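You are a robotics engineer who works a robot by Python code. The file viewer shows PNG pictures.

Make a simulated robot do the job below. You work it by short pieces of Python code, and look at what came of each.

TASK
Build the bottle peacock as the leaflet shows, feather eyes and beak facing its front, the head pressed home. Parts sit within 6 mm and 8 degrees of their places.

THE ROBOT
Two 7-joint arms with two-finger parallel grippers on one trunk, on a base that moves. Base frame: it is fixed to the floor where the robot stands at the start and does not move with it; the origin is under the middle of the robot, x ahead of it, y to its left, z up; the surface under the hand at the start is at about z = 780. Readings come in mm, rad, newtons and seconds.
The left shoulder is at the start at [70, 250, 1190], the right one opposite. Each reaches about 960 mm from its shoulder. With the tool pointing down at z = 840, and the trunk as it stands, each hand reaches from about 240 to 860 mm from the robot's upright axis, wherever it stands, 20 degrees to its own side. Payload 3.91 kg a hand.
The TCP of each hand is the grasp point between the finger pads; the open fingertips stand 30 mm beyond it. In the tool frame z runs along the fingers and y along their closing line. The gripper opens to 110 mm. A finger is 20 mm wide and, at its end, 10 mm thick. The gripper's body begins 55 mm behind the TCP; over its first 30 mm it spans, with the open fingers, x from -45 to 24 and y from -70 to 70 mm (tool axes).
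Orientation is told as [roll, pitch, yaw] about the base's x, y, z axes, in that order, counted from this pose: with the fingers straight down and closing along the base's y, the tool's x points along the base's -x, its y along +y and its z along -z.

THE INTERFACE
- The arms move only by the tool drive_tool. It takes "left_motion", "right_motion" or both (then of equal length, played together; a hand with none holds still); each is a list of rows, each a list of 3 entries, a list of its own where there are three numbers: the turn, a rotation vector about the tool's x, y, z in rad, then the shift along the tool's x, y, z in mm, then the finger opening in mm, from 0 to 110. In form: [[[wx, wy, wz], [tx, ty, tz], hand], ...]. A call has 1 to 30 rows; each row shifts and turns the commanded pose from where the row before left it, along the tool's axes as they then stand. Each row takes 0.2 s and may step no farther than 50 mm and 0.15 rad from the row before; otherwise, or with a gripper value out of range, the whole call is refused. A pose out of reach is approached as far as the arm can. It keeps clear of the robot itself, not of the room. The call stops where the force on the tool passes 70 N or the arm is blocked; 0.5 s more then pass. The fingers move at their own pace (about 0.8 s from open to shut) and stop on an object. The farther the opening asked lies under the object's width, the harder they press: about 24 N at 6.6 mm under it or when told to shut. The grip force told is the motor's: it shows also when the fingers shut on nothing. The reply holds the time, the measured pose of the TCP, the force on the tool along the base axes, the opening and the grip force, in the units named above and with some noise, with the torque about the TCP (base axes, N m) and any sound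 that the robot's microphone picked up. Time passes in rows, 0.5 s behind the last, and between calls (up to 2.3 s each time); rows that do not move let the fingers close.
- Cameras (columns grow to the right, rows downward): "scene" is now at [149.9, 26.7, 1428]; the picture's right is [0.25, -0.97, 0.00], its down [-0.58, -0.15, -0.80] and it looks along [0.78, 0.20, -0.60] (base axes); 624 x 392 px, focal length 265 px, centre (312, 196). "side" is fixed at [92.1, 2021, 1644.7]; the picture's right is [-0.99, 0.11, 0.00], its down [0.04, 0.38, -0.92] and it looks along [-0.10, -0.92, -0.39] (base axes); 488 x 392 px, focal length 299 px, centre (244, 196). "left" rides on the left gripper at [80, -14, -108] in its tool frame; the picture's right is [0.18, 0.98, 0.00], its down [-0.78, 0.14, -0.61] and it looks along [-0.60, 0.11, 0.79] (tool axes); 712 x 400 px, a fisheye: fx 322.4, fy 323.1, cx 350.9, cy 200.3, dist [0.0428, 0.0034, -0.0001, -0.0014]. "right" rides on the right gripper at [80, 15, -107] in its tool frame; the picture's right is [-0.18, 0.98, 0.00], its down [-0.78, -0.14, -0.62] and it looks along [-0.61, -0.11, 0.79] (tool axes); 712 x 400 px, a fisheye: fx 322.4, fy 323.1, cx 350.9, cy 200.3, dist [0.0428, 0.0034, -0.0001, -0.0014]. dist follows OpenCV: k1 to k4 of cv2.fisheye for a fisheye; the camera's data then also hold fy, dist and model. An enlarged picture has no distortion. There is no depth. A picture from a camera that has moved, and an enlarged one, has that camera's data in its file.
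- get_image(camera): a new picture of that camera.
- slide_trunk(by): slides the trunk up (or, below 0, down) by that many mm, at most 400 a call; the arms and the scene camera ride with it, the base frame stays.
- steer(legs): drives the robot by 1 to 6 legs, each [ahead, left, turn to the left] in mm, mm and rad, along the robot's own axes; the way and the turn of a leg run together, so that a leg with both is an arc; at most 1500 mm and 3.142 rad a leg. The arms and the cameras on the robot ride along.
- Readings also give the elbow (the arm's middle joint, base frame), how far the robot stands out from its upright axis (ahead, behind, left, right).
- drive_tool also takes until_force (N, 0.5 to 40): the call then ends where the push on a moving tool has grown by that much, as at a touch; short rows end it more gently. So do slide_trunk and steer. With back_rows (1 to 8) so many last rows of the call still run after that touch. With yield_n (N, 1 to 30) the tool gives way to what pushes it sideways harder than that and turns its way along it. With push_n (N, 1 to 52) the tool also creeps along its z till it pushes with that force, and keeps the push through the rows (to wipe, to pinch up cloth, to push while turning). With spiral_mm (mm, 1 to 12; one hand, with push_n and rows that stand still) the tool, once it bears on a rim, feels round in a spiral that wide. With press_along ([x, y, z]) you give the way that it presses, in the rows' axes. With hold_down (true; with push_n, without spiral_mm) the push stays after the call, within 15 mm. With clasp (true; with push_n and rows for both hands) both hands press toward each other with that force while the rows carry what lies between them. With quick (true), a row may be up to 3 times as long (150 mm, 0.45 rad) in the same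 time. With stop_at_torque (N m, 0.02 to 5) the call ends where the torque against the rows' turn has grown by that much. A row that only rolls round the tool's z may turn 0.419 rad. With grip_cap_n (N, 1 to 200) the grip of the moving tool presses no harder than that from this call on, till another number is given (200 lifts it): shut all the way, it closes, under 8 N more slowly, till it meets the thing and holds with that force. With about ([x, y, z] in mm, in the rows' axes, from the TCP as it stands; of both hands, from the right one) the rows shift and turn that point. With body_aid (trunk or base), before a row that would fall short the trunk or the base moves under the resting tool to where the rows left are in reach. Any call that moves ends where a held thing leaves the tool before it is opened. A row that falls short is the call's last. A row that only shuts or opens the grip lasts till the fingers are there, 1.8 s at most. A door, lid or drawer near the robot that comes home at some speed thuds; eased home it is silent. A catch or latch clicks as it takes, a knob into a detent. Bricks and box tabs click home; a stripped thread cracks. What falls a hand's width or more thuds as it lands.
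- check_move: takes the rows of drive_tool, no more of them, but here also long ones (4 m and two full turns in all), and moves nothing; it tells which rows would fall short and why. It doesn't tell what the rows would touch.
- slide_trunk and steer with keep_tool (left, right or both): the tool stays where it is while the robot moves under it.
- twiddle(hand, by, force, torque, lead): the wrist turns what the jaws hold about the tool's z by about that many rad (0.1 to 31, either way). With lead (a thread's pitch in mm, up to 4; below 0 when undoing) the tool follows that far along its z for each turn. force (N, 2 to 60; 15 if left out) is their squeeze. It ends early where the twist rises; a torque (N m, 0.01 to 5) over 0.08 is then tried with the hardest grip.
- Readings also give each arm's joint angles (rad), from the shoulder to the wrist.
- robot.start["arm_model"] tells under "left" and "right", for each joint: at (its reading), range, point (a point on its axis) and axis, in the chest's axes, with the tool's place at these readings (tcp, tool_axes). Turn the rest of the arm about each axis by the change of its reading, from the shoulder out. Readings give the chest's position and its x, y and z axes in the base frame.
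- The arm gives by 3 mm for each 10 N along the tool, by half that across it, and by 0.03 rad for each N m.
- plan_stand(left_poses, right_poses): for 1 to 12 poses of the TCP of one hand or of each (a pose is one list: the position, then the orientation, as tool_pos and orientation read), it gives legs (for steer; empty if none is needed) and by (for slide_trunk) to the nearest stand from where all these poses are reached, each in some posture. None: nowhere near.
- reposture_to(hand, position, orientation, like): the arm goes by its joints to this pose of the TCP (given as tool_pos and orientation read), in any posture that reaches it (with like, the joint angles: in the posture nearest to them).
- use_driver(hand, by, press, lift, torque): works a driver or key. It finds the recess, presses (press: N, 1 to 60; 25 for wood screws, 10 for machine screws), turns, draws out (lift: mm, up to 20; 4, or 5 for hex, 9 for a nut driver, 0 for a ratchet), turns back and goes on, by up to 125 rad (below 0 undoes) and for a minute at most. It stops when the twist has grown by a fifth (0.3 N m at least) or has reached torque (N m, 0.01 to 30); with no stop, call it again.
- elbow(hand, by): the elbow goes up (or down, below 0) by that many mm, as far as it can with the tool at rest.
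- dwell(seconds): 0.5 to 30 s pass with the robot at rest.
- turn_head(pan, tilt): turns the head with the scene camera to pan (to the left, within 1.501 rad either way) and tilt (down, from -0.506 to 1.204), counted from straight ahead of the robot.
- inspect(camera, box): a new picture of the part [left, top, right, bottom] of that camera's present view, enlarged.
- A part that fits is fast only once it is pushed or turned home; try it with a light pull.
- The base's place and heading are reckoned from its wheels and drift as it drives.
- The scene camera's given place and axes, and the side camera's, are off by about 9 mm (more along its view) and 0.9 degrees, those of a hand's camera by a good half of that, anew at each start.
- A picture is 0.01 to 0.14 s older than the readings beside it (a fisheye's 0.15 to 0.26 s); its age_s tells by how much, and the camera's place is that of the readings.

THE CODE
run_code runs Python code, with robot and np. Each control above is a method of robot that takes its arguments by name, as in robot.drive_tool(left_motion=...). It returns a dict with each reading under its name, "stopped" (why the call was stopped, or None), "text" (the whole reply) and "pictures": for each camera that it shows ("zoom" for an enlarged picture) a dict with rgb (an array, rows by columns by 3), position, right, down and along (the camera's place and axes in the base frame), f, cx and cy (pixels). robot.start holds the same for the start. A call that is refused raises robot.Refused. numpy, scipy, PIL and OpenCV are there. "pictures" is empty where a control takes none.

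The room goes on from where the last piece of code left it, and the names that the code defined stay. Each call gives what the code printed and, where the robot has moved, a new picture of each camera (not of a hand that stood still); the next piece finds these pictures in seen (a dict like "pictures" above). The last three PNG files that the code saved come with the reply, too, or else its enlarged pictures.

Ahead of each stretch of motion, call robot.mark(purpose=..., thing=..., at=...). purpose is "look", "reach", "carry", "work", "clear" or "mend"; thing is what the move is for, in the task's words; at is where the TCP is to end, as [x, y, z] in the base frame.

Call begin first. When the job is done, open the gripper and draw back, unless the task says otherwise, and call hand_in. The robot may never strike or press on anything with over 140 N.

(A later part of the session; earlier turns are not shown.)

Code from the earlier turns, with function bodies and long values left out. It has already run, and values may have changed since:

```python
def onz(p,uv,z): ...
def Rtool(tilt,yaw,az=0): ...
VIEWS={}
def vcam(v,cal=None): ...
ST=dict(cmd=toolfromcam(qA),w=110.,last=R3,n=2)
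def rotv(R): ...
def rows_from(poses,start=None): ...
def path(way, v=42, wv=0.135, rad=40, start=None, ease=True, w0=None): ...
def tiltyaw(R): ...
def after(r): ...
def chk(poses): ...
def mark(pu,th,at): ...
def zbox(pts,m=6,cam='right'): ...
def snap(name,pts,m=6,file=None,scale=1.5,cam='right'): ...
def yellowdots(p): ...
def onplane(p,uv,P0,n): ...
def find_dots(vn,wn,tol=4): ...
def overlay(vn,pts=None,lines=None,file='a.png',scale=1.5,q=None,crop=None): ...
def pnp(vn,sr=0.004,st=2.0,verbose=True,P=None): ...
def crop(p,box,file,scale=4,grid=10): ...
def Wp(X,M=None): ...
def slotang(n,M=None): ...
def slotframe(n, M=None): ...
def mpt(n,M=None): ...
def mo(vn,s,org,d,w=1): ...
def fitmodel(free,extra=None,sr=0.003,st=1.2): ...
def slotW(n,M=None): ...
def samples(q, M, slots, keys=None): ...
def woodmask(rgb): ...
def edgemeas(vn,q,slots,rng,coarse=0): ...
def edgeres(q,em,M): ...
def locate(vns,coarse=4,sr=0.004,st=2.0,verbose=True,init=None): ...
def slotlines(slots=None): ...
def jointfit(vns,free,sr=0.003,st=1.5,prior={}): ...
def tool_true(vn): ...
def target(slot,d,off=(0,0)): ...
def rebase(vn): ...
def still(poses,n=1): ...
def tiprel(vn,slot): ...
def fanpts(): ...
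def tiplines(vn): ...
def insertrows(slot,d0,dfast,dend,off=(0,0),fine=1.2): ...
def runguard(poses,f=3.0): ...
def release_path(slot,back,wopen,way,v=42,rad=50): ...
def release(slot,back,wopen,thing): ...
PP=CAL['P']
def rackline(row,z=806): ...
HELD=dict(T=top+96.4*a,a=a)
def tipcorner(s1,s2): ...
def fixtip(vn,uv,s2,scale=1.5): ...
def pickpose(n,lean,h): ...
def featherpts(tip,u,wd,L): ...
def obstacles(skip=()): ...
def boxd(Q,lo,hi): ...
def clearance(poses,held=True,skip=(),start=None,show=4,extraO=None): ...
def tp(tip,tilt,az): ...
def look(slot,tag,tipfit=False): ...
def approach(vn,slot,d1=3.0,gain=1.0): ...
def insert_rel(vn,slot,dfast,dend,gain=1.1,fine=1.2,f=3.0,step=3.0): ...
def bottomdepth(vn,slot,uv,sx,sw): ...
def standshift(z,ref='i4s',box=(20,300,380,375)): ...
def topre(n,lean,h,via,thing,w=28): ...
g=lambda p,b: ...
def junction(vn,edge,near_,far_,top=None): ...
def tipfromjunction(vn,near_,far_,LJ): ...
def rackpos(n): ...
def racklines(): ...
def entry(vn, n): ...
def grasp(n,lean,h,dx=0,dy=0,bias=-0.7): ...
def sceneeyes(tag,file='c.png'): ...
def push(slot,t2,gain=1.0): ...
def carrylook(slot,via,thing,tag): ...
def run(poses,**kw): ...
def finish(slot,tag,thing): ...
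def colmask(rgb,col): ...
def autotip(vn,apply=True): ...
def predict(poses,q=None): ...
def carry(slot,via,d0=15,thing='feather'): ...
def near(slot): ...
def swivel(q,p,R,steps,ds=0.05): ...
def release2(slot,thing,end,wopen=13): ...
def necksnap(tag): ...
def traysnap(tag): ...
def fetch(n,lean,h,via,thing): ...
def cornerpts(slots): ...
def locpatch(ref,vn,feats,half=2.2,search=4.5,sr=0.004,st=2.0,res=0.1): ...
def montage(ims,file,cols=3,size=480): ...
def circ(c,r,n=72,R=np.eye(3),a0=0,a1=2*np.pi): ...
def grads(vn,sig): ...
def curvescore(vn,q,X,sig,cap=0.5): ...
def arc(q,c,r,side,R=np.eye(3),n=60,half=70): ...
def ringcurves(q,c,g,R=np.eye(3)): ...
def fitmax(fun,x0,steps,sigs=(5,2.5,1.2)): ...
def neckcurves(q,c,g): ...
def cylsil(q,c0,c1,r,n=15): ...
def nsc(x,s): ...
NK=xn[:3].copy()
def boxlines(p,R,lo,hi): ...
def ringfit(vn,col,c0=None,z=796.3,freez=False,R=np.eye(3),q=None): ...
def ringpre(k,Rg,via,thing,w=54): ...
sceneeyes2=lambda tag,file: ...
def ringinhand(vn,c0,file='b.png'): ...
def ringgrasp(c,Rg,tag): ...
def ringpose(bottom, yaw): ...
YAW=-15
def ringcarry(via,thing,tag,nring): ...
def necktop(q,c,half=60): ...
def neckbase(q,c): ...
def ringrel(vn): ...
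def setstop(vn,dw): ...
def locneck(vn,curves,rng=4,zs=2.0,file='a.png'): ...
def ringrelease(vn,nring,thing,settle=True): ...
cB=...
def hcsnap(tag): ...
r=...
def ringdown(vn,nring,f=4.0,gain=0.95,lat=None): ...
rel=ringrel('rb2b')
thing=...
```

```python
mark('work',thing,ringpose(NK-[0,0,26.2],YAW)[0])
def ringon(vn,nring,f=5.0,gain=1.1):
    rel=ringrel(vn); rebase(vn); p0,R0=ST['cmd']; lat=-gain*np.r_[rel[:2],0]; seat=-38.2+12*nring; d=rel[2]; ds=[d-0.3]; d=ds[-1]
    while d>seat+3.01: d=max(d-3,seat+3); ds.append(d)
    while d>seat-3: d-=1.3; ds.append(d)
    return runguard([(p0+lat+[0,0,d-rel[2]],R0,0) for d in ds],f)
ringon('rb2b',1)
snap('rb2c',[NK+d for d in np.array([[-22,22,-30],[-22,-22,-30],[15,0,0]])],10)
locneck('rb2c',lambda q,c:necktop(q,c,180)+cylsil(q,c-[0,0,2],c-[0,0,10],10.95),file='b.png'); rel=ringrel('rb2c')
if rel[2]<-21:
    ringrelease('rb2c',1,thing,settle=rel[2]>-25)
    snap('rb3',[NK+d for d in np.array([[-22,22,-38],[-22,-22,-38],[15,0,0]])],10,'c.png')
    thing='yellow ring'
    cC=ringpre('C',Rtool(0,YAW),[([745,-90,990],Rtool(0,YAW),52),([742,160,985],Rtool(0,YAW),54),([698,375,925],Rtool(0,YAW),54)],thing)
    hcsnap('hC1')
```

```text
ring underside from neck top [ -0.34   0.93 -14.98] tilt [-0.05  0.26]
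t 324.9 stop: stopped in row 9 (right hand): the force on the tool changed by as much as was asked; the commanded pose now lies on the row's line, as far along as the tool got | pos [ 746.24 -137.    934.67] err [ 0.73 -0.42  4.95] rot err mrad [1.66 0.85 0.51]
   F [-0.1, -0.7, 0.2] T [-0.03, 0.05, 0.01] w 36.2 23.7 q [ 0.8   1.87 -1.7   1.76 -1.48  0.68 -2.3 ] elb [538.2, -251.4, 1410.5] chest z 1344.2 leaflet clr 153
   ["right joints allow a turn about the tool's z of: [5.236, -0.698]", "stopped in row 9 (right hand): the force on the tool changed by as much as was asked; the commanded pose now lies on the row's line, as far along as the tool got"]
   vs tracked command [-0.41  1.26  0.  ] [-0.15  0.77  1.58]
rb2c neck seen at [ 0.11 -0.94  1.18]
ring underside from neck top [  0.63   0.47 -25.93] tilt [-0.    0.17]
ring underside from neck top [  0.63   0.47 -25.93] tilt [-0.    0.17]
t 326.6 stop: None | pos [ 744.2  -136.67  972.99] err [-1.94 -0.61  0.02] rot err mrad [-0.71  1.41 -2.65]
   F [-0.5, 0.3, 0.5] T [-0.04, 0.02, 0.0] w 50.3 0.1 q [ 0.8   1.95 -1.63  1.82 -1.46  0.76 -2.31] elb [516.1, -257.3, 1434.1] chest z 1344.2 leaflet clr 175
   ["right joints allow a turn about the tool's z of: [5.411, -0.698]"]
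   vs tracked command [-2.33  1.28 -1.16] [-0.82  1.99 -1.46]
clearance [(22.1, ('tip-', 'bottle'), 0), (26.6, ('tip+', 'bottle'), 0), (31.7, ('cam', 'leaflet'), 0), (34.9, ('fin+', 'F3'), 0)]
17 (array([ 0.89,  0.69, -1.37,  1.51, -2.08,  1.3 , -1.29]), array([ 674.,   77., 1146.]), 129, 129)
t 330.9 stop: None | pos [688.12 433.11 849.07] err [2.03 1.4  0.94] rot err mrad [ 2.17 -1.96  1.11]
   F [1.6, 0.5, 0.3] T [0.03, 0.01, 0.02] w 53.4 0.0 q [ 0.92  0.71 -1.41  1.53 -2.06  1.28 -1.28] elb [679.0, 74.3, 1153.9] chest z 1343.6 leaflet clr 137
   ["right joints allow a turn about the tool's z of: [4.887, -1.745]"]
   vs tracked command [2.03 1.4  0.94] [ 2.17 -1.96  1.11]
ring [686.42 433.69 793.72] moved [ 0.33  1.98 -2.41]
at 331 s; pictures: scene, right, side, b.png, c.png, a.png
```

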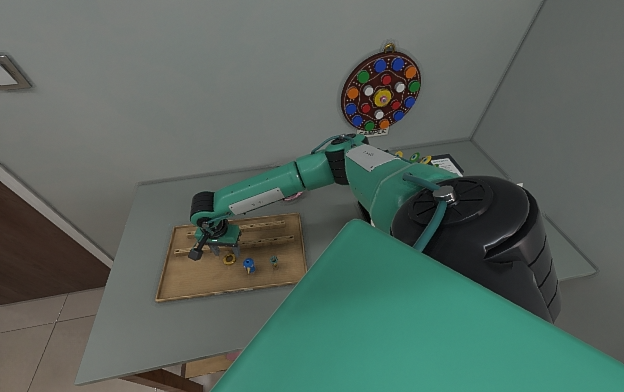

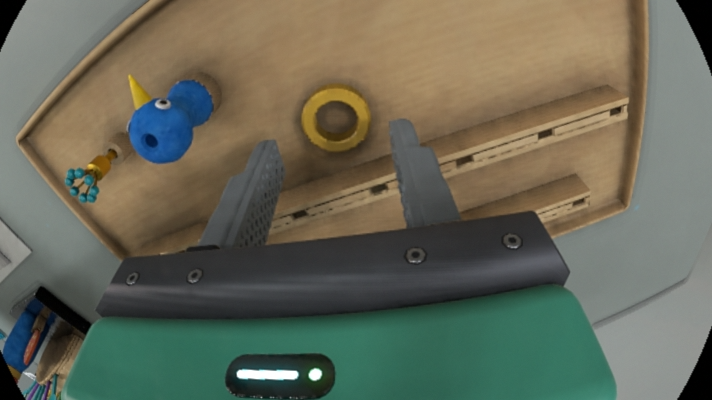

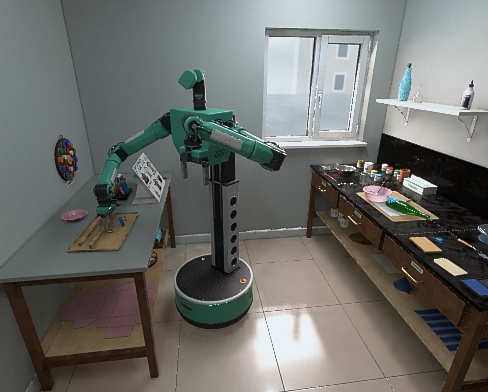

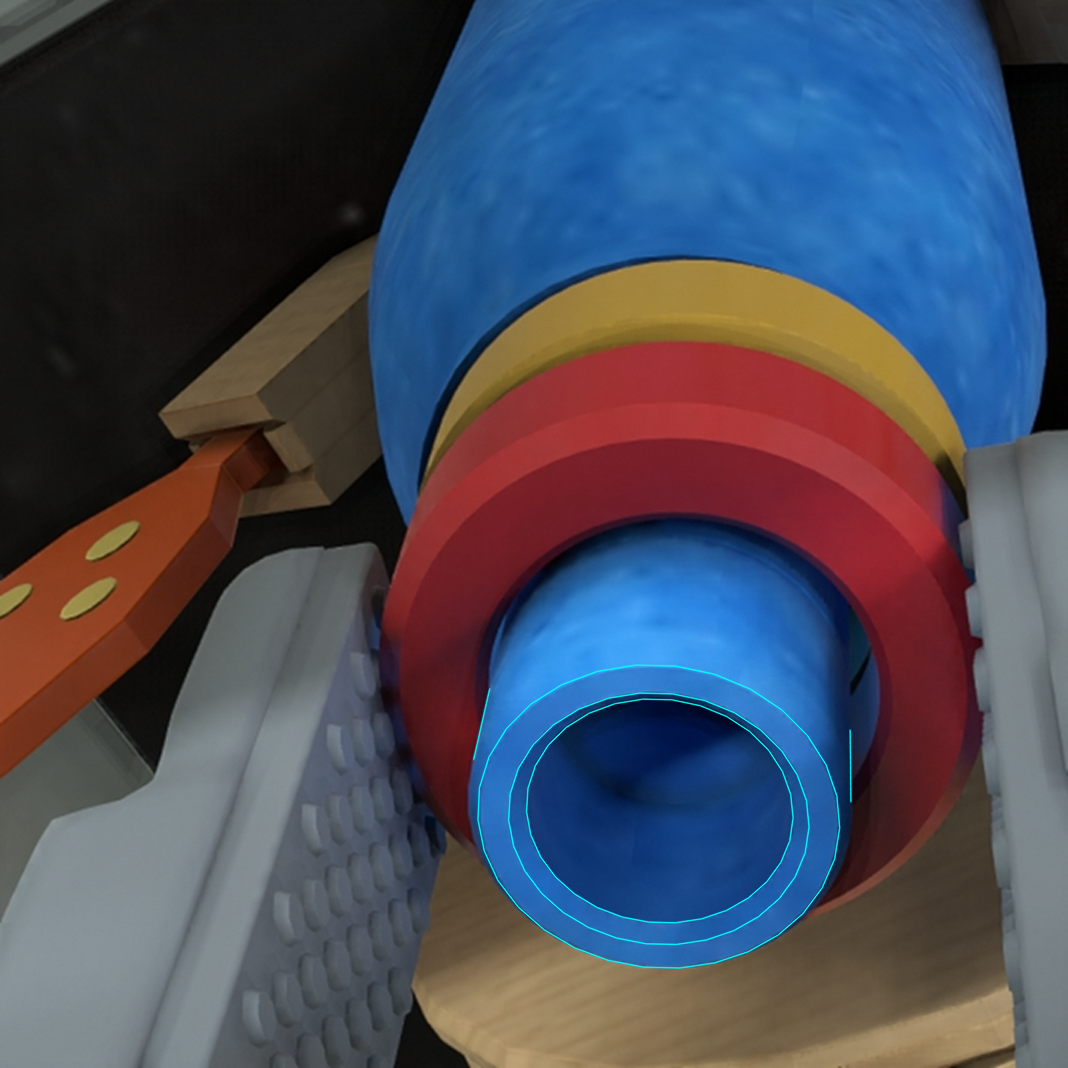

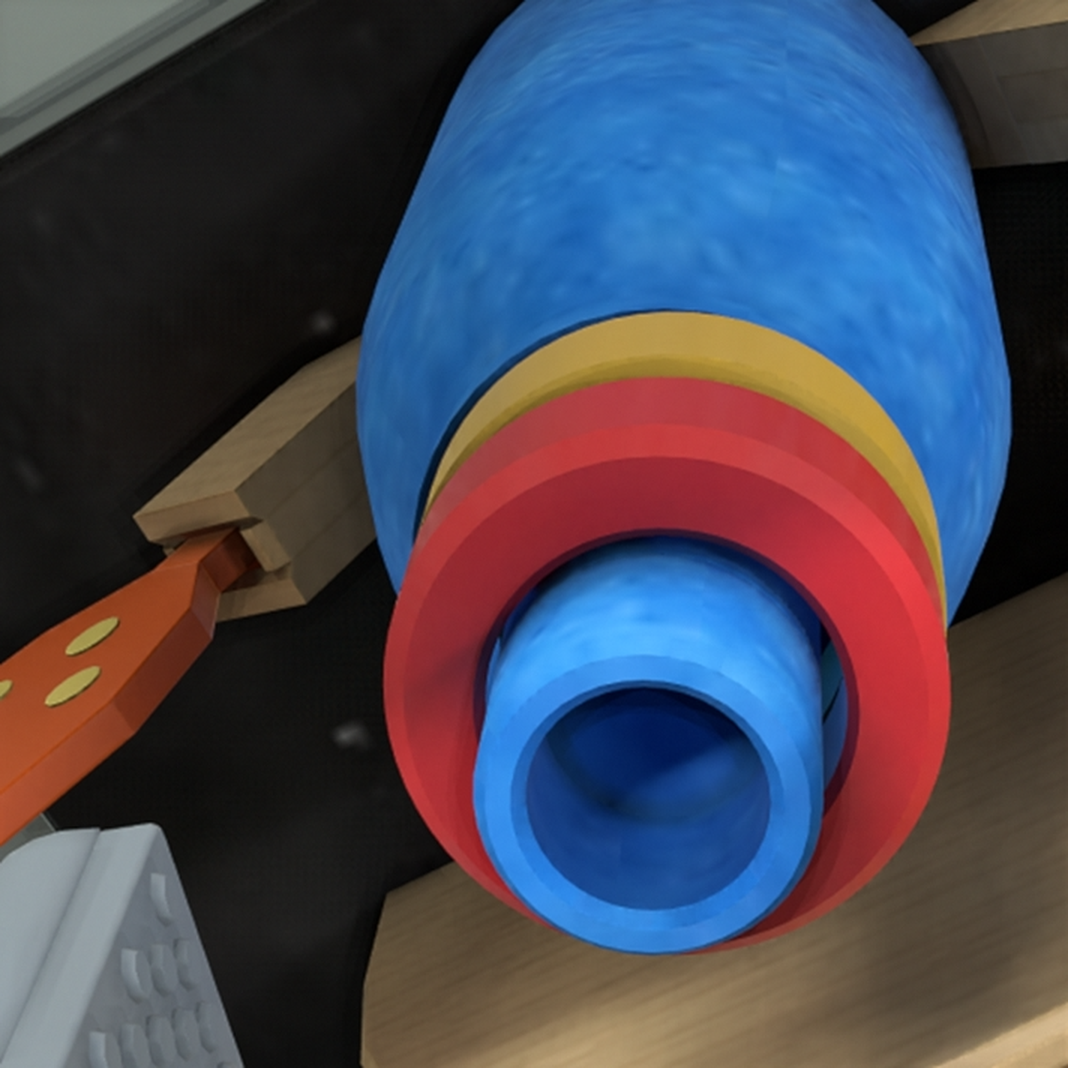

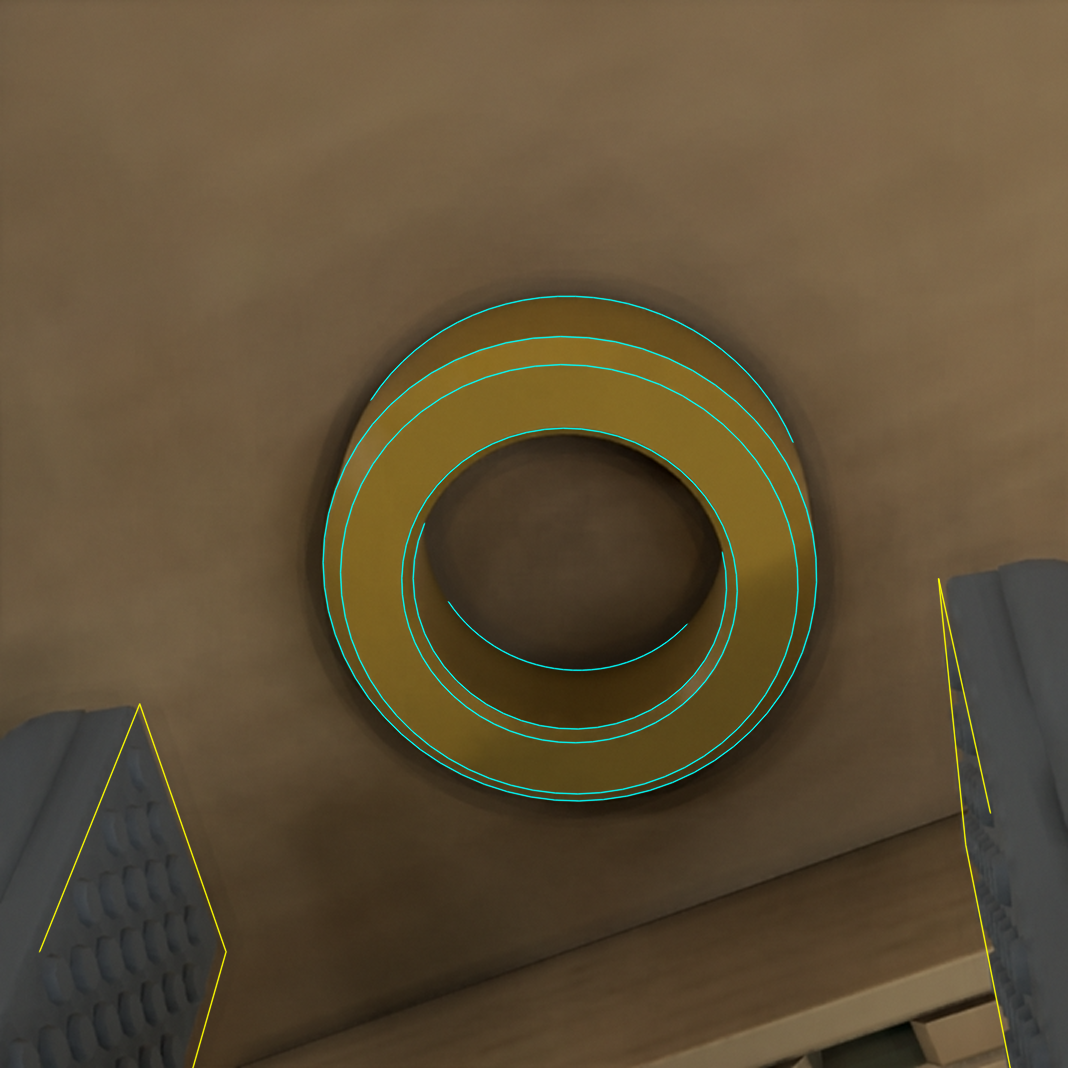

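```python
r=ringgrasp(cC+[0,0,0.7],Rtool(0,YAW),'rgC'); hcsnap('hC2')
if 35<r['right_width']<39 and abs(HELD['c'][0])<4:
    r=ringcarry([([705,385,915],Rtool(0,YAW),0),([745,170,985],Rtool(0,YAW),0)],thing,'rc',2)
    if r:
        locneck('rc',lambda q,c:necktop(q,c)); rel=ringrel('rc')
montage([VIEWS[k]['p']['rgb'] for k in ['hC1H','hC2H','hC1K','hC2K']],'c.png',2,712)
```

```text
t 332.8 stop: None | pos [687.31 432.86 815.93] err [ 0.89 -0.83  1.21] rot err mrad [ 4.91  4.04 -0.86]
   F [0.0, -0.3, -0.2] T [0.01, -0.02, 0.01] w 37.7 24.3 q [ 0.88  0.68 -1.42  1.46 -2.08  1.23 -1.3 ] elb [673.0, 82.7, 1142.7] chest z 1343.5 leaflet clr 126
   ["right joints allow a turn about the tool's z of: [4.887, -1.745]"]
   vs tracked command [2.46 0.27 1.92] [ 6.54  2.56 -0.03]
ring top centre in tool [ 0.04 -0.29 21.2 ] tilt deg [-0.21 -0.47]
21
clearance [(13.1, ('tip+', 'bottle'), 18), (13.1, ('tip-', 'bottle'), 18), (27.2, ('cam', 'leaflet'), 18), (37.2, ('motor', 'B4'), 18)]
arm (array([ 0.79,  1.93, -1.63,  1.81, -1.45,  0.76, -2.32]), array([ 522., -255., 1429.]), 174, 127)
t 338.1 stop: None | pos [ 741.6  -136.24  968.18] err [-3.46  0.22 -0.99] rot err mrad [1.51 5.01 0.56]
   F [0.5, -0.6, -0.4] T [0.0, 0.02, -0.03] w 37.7 24.4 q [ 0.81  1.93 -1.65  1.81 -1.45  0.75 -2.32] elb [519.9, -255.7, 1430.4] chest z 1345.0 leaflet clr 170
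   ["right joints allow a turn about the tool's z of: [5.411, -0.698]"]
   vs tracked command [-3.46  0.22 -0.99] [1.51 5.01 0.56]
ring top centre in tool [ 0.17 -0.23 20.97] tilt deg [-0.09 -0.3 ]
rc neck seen at [ 0.34 -0.85  0.58]
ring underside from neck top [-4.11  1.19  7.66] tilt [ 0.48 -0.02]
at 338 s; pictures: scene, right, side, b.png, a.png, c.png
```

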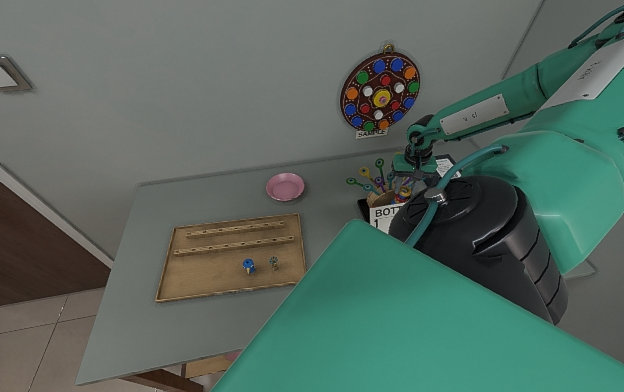

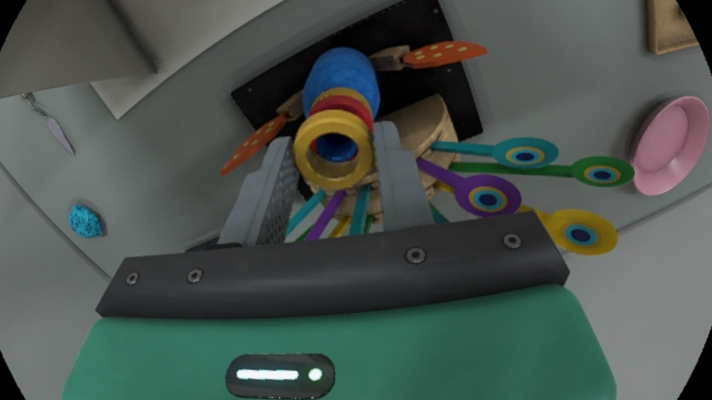

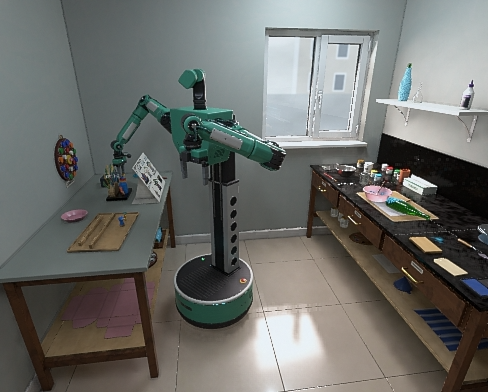

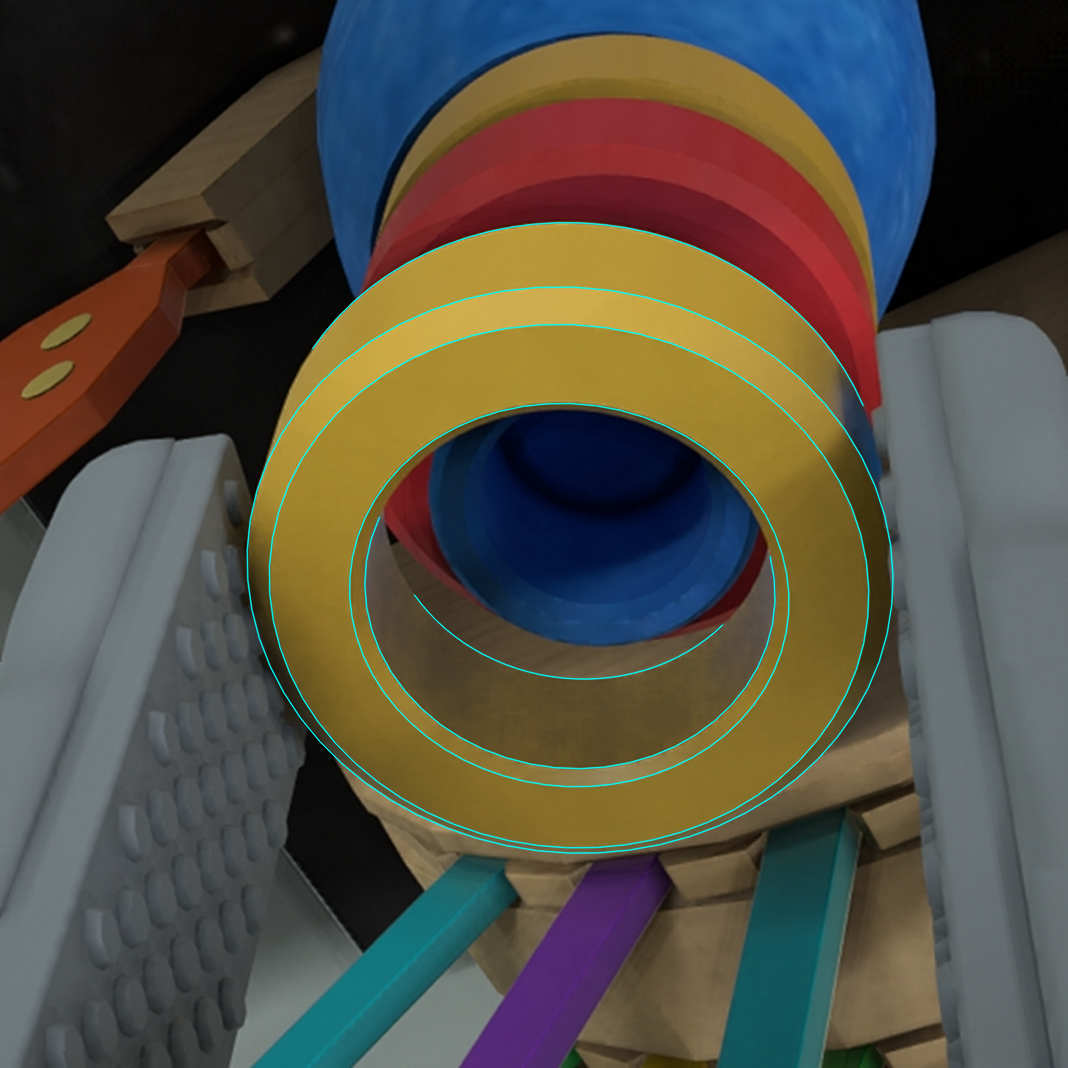

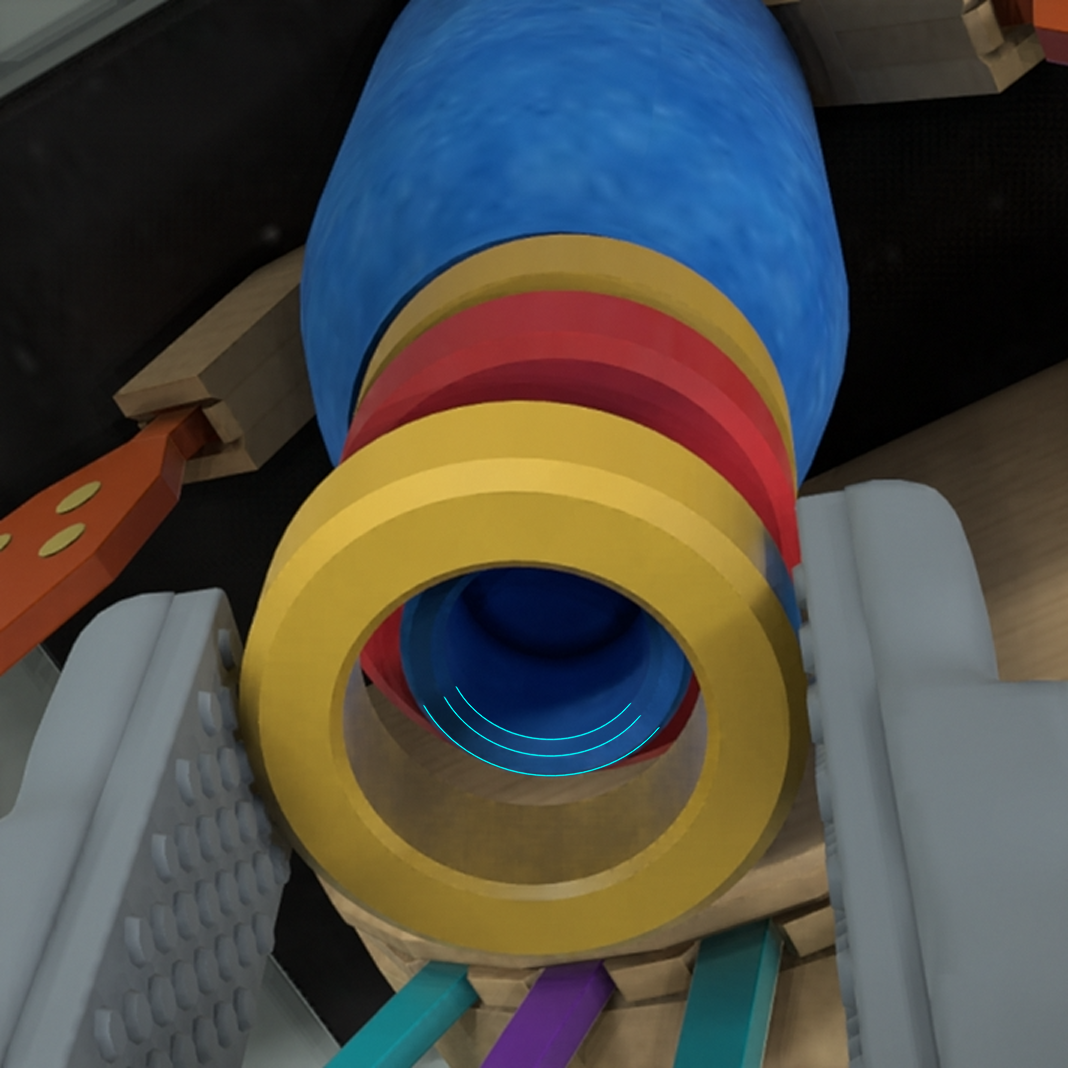

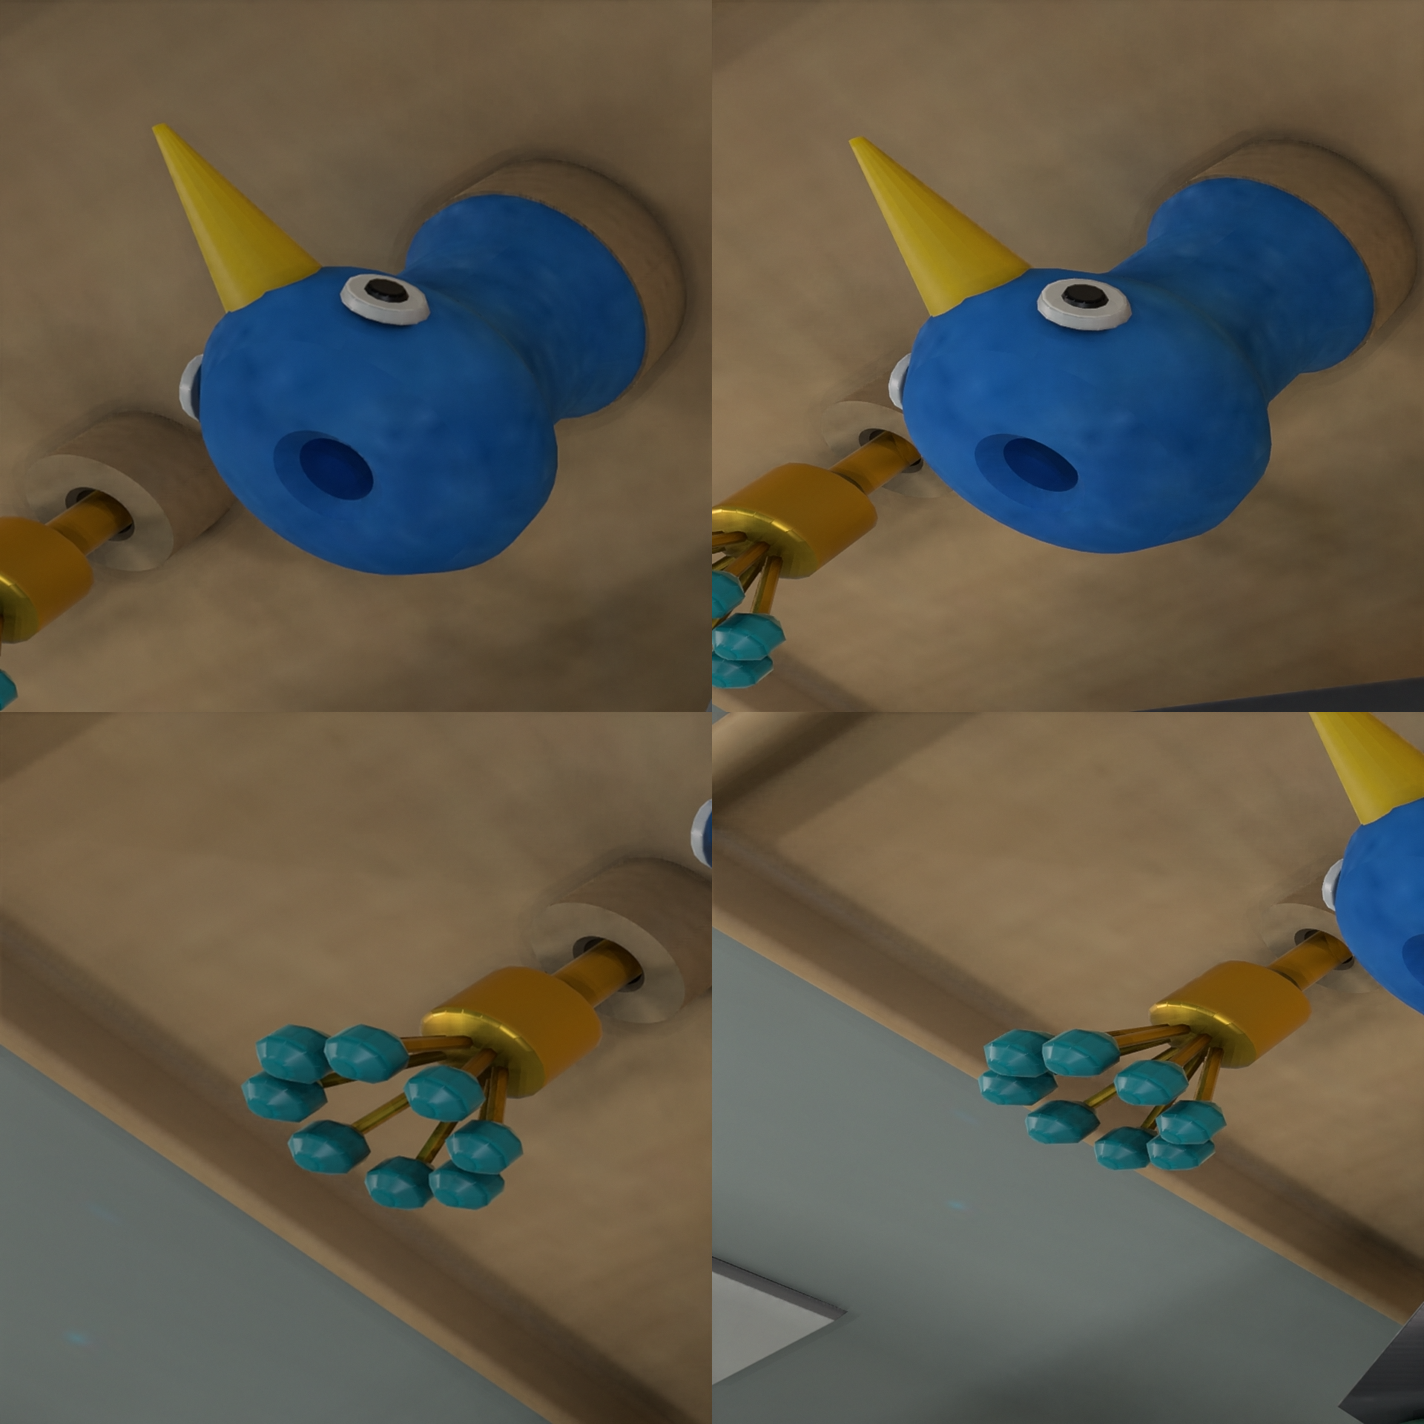

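```python
mark('work',thing,ringpose(NK-[0,0,14.2],YAW)[0])
def nudge(vn,rel,d1,gain):
    rebase(vn); p0,R0=ST['cmd']; lat=-gain*np.r_[rel[:2],0]; dd=np.array([0,0,d1-rel[2]])
    return run([(p0+0.7*lat+0.35*dd,R0,0),(p0+lat+0.8*dd,R0,0),(p0+lat+dd,R0,0),(p0+lat+dd,R0,0)])
nudge('rc',rel,3.6,0.65)
snap('rc1',[NK+d for d in np.array([[-22,22,-20],[-22,-22,-20],[20,0,10]])],10)
locneck('rc1',lambda q,c:necktop(q,c,80),file='a.png'); rel=ringrel('rc1')
if np.hypot(*rel[:2])<2.6 and rel[2]>0.8:
    ringdown('rc1',2,f=4.5,gain=0.8)
    snap('rc2',[NK+d for d in np.array([[-22,22,-30],[-22,-22,-30],[15,0,0]])],10)
    locneck('rc2',lambda q,c:necktop(q,c,180),file='b.png'); rel=ringrel('rc2')
```

```text
t 338.9 stop: None | pos [ 748.77 -137.05  964.3 ] err [ 4.83 -0.88  0.76] rot err mrad [-0.53  0.08  2.08]
   F [-1.3, 0.2, 0.3] T [-0.03, 0.01, -0.02] w 37.7 24.1 q [ 0.81  1.92 -1.65  1.79 -1.45  0.75 -2.33] elb [525.4, -256.2, 1427.1] chest z 1345.0 leaflet clr 172
   ["right joints allow a turn about the tool's z of: [5.411, -0.698]"]
   vs tracked command [ 1.89  0.14 -0.58] [0.6  3.84 2.5 ]
rc1 neck seen at [ 1.7  -0.74  1.34]
ring underside from neck top [1.69 0.26 3.02] tilt [0.48 0.02]
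ring underside from neck top [1.69 0.26 3.02] tilt [0.48 0.02]
t 342.6 stop: stopped in row 15 (right hand): the force on the tool changed by as much as was asked; the commanded pose now lies on the row's line, as far along as the tool got | pos [ 744.41 -137.02  946.55] err [-1.3  -0.51  4.61] rot err mrad [-0.1  -0.72 -0.85]
   F [-0.3, -1.0, -0.4] T [-0.03, -0.02, 0.0] w 37.7 23.8 q [ 0.79  1.89 -1.67  1.77 -1.45  0.71 -2.32] elb [532.4, -249.9, 1421.2] chest z 1344.9 leaflet clr 160
   ["right joints allow a turn about the tool's z of: [5.411, -0.698]", "stopped in row 15 (right hand): the force on the tool changed by as much as was asked; the commanded pose now lies on the row's line, as far along as the tool got"]
   vs tracked command [-1.64  0.34 -0.  ] [0.35 2.16 1.03]
rc2 neck seen at [-0.13 -0.93  0.15]
ring underside from neck top [ -0.8    0.48 -13.54] tilt [0.44 0.02]
at 343 s; pictures: scene, right, side, a.png, b.png
```

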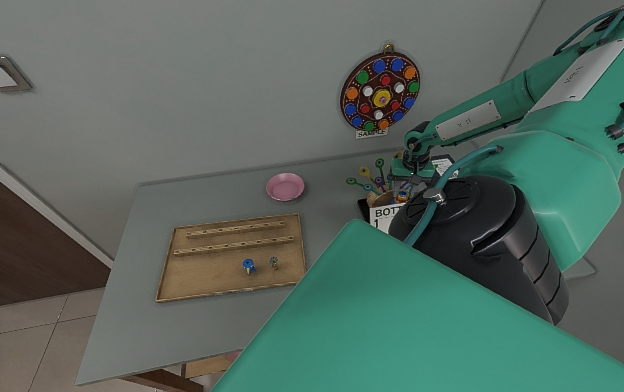

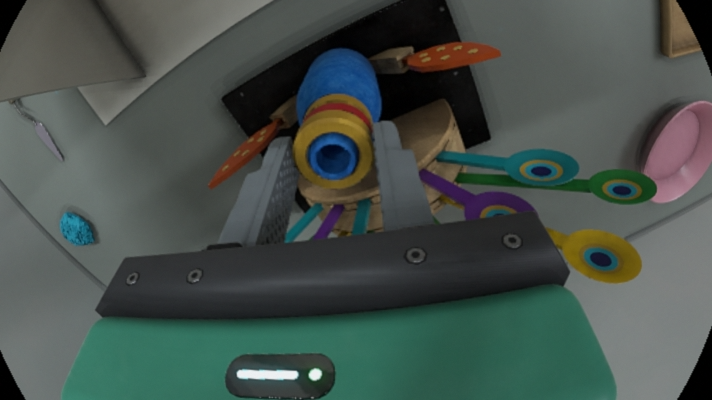

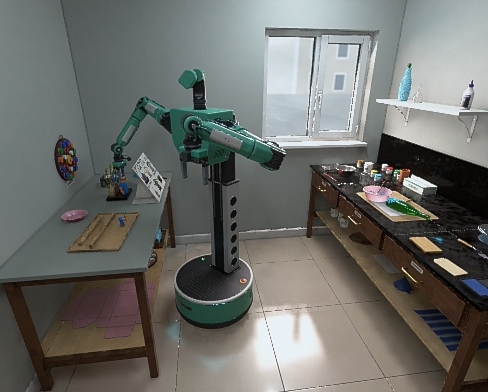

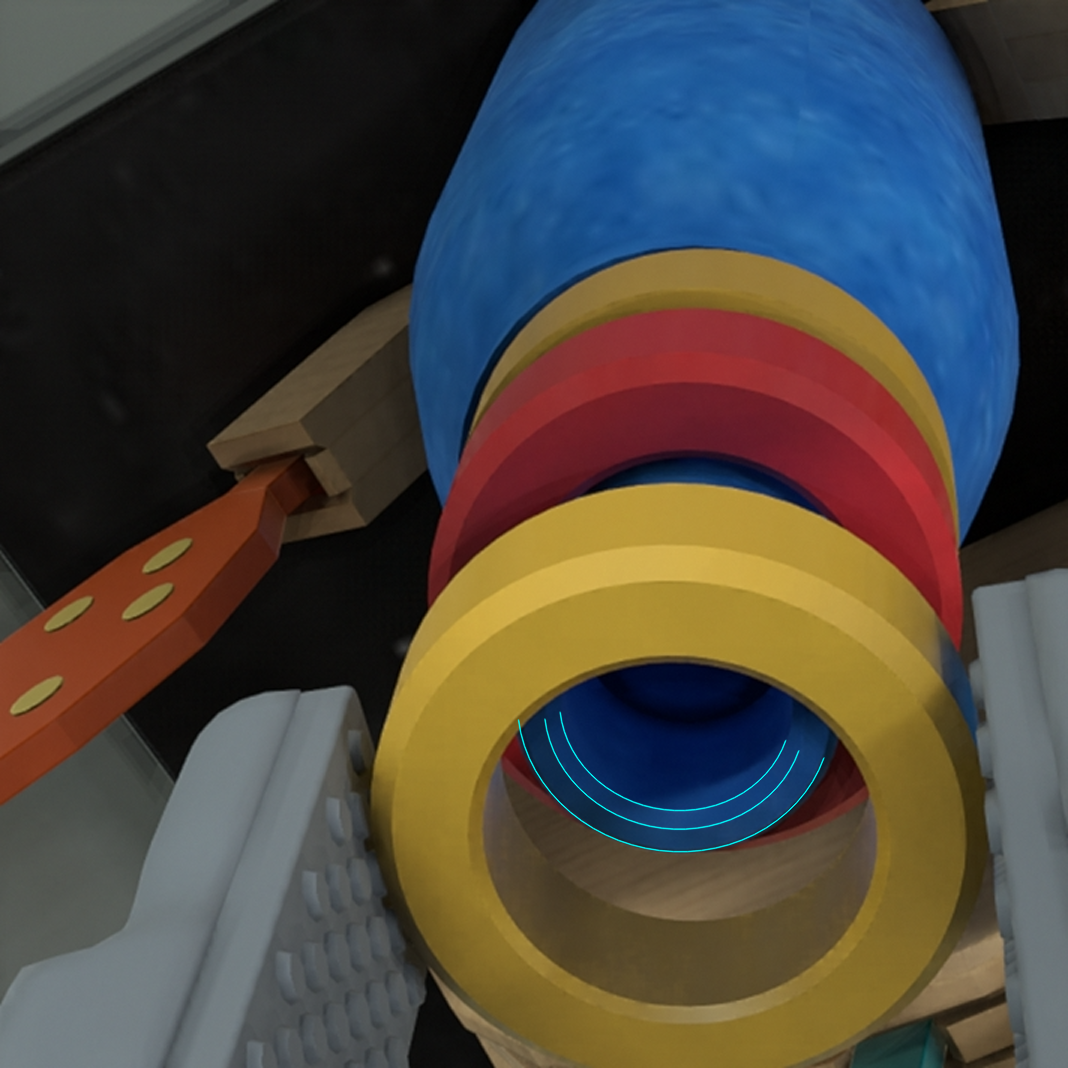

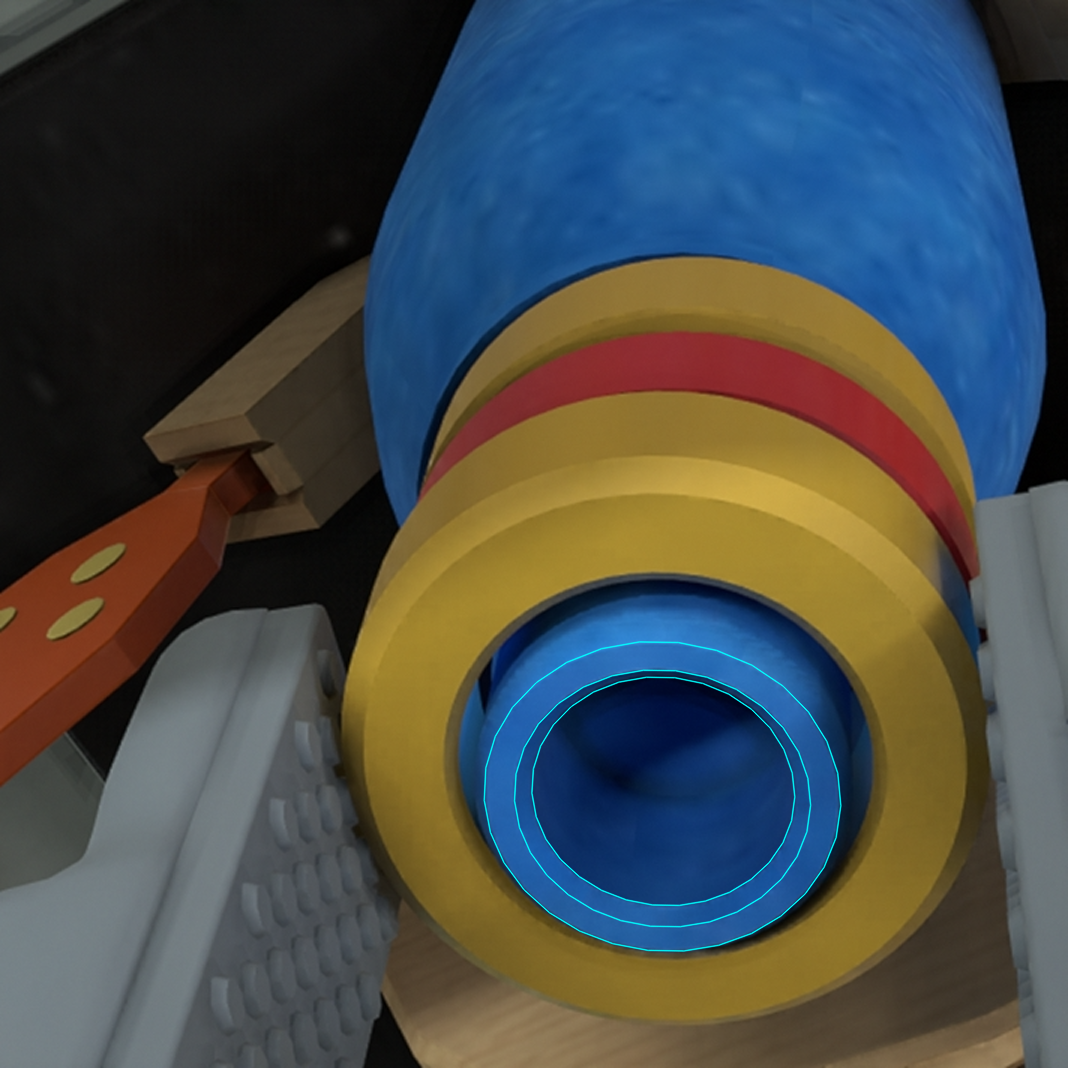

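```python
hv=['hB1H','hB2H','hC1H','hC2H']
tips=dict(zip(hv,[(147.5,200),(165,210),(160,125),(145,139)]))
def triv(d):
    A=np.zeros((3,3)); b=np.zeros(3); Rs=[]
    for v,uv in d.items():
        q=vcam(VIEWS[v]); o=q['position']; r_=onz(q,uv,700.)-o; r_/=np.linalg.norm(r_); M=np.eye(3)-np.outer(r_,r_); A+=M; b+=M@o; Rs.append((M,o))
    X=np.linalg.solve(A,b); return X,[round(float(np.linalg.norm(M@(X-o))),2) for M,o in Rs]
print(triv(tips))
holes=dict(zip(hv,[(291,454),(1006-712,418),(323,467),(1026-712,464)])); Xh,e=triv(holes); print(Xh,e)
print(PP.get('hole'),PP.get('beak'))
for v,f in [('hC2H','a.png'),('hB2H','b.png')]:
    overlay(v,lines=[circ(Xh,4.5)]+[circ(np.r_[Xh[:2],z],r_) for z,r_ in [(784,14),(796,14),(828,15)]],file=f)
for k in ['l1','l2']: print(k,VIEWS[k]['cam'])
montage([VIEWS[k]['p']['rgb'] for k in ['pA','pB','pC','pD','pE','pF','pG','pH','pI']],'c.png',3,480)
```

```text
(array([608.63, 370.9 , 829.61]), [1.36, 1.43, 0.23, 0.27])
[637.28 370.07 844.05] [1.69, 1.41, 0.25, 0.1]
[635.81 366.88 842.13] [606.45 367.47 828.42]
l1 left
l2 left
at 343 s; pictures: a.png, b.png, c.png
```

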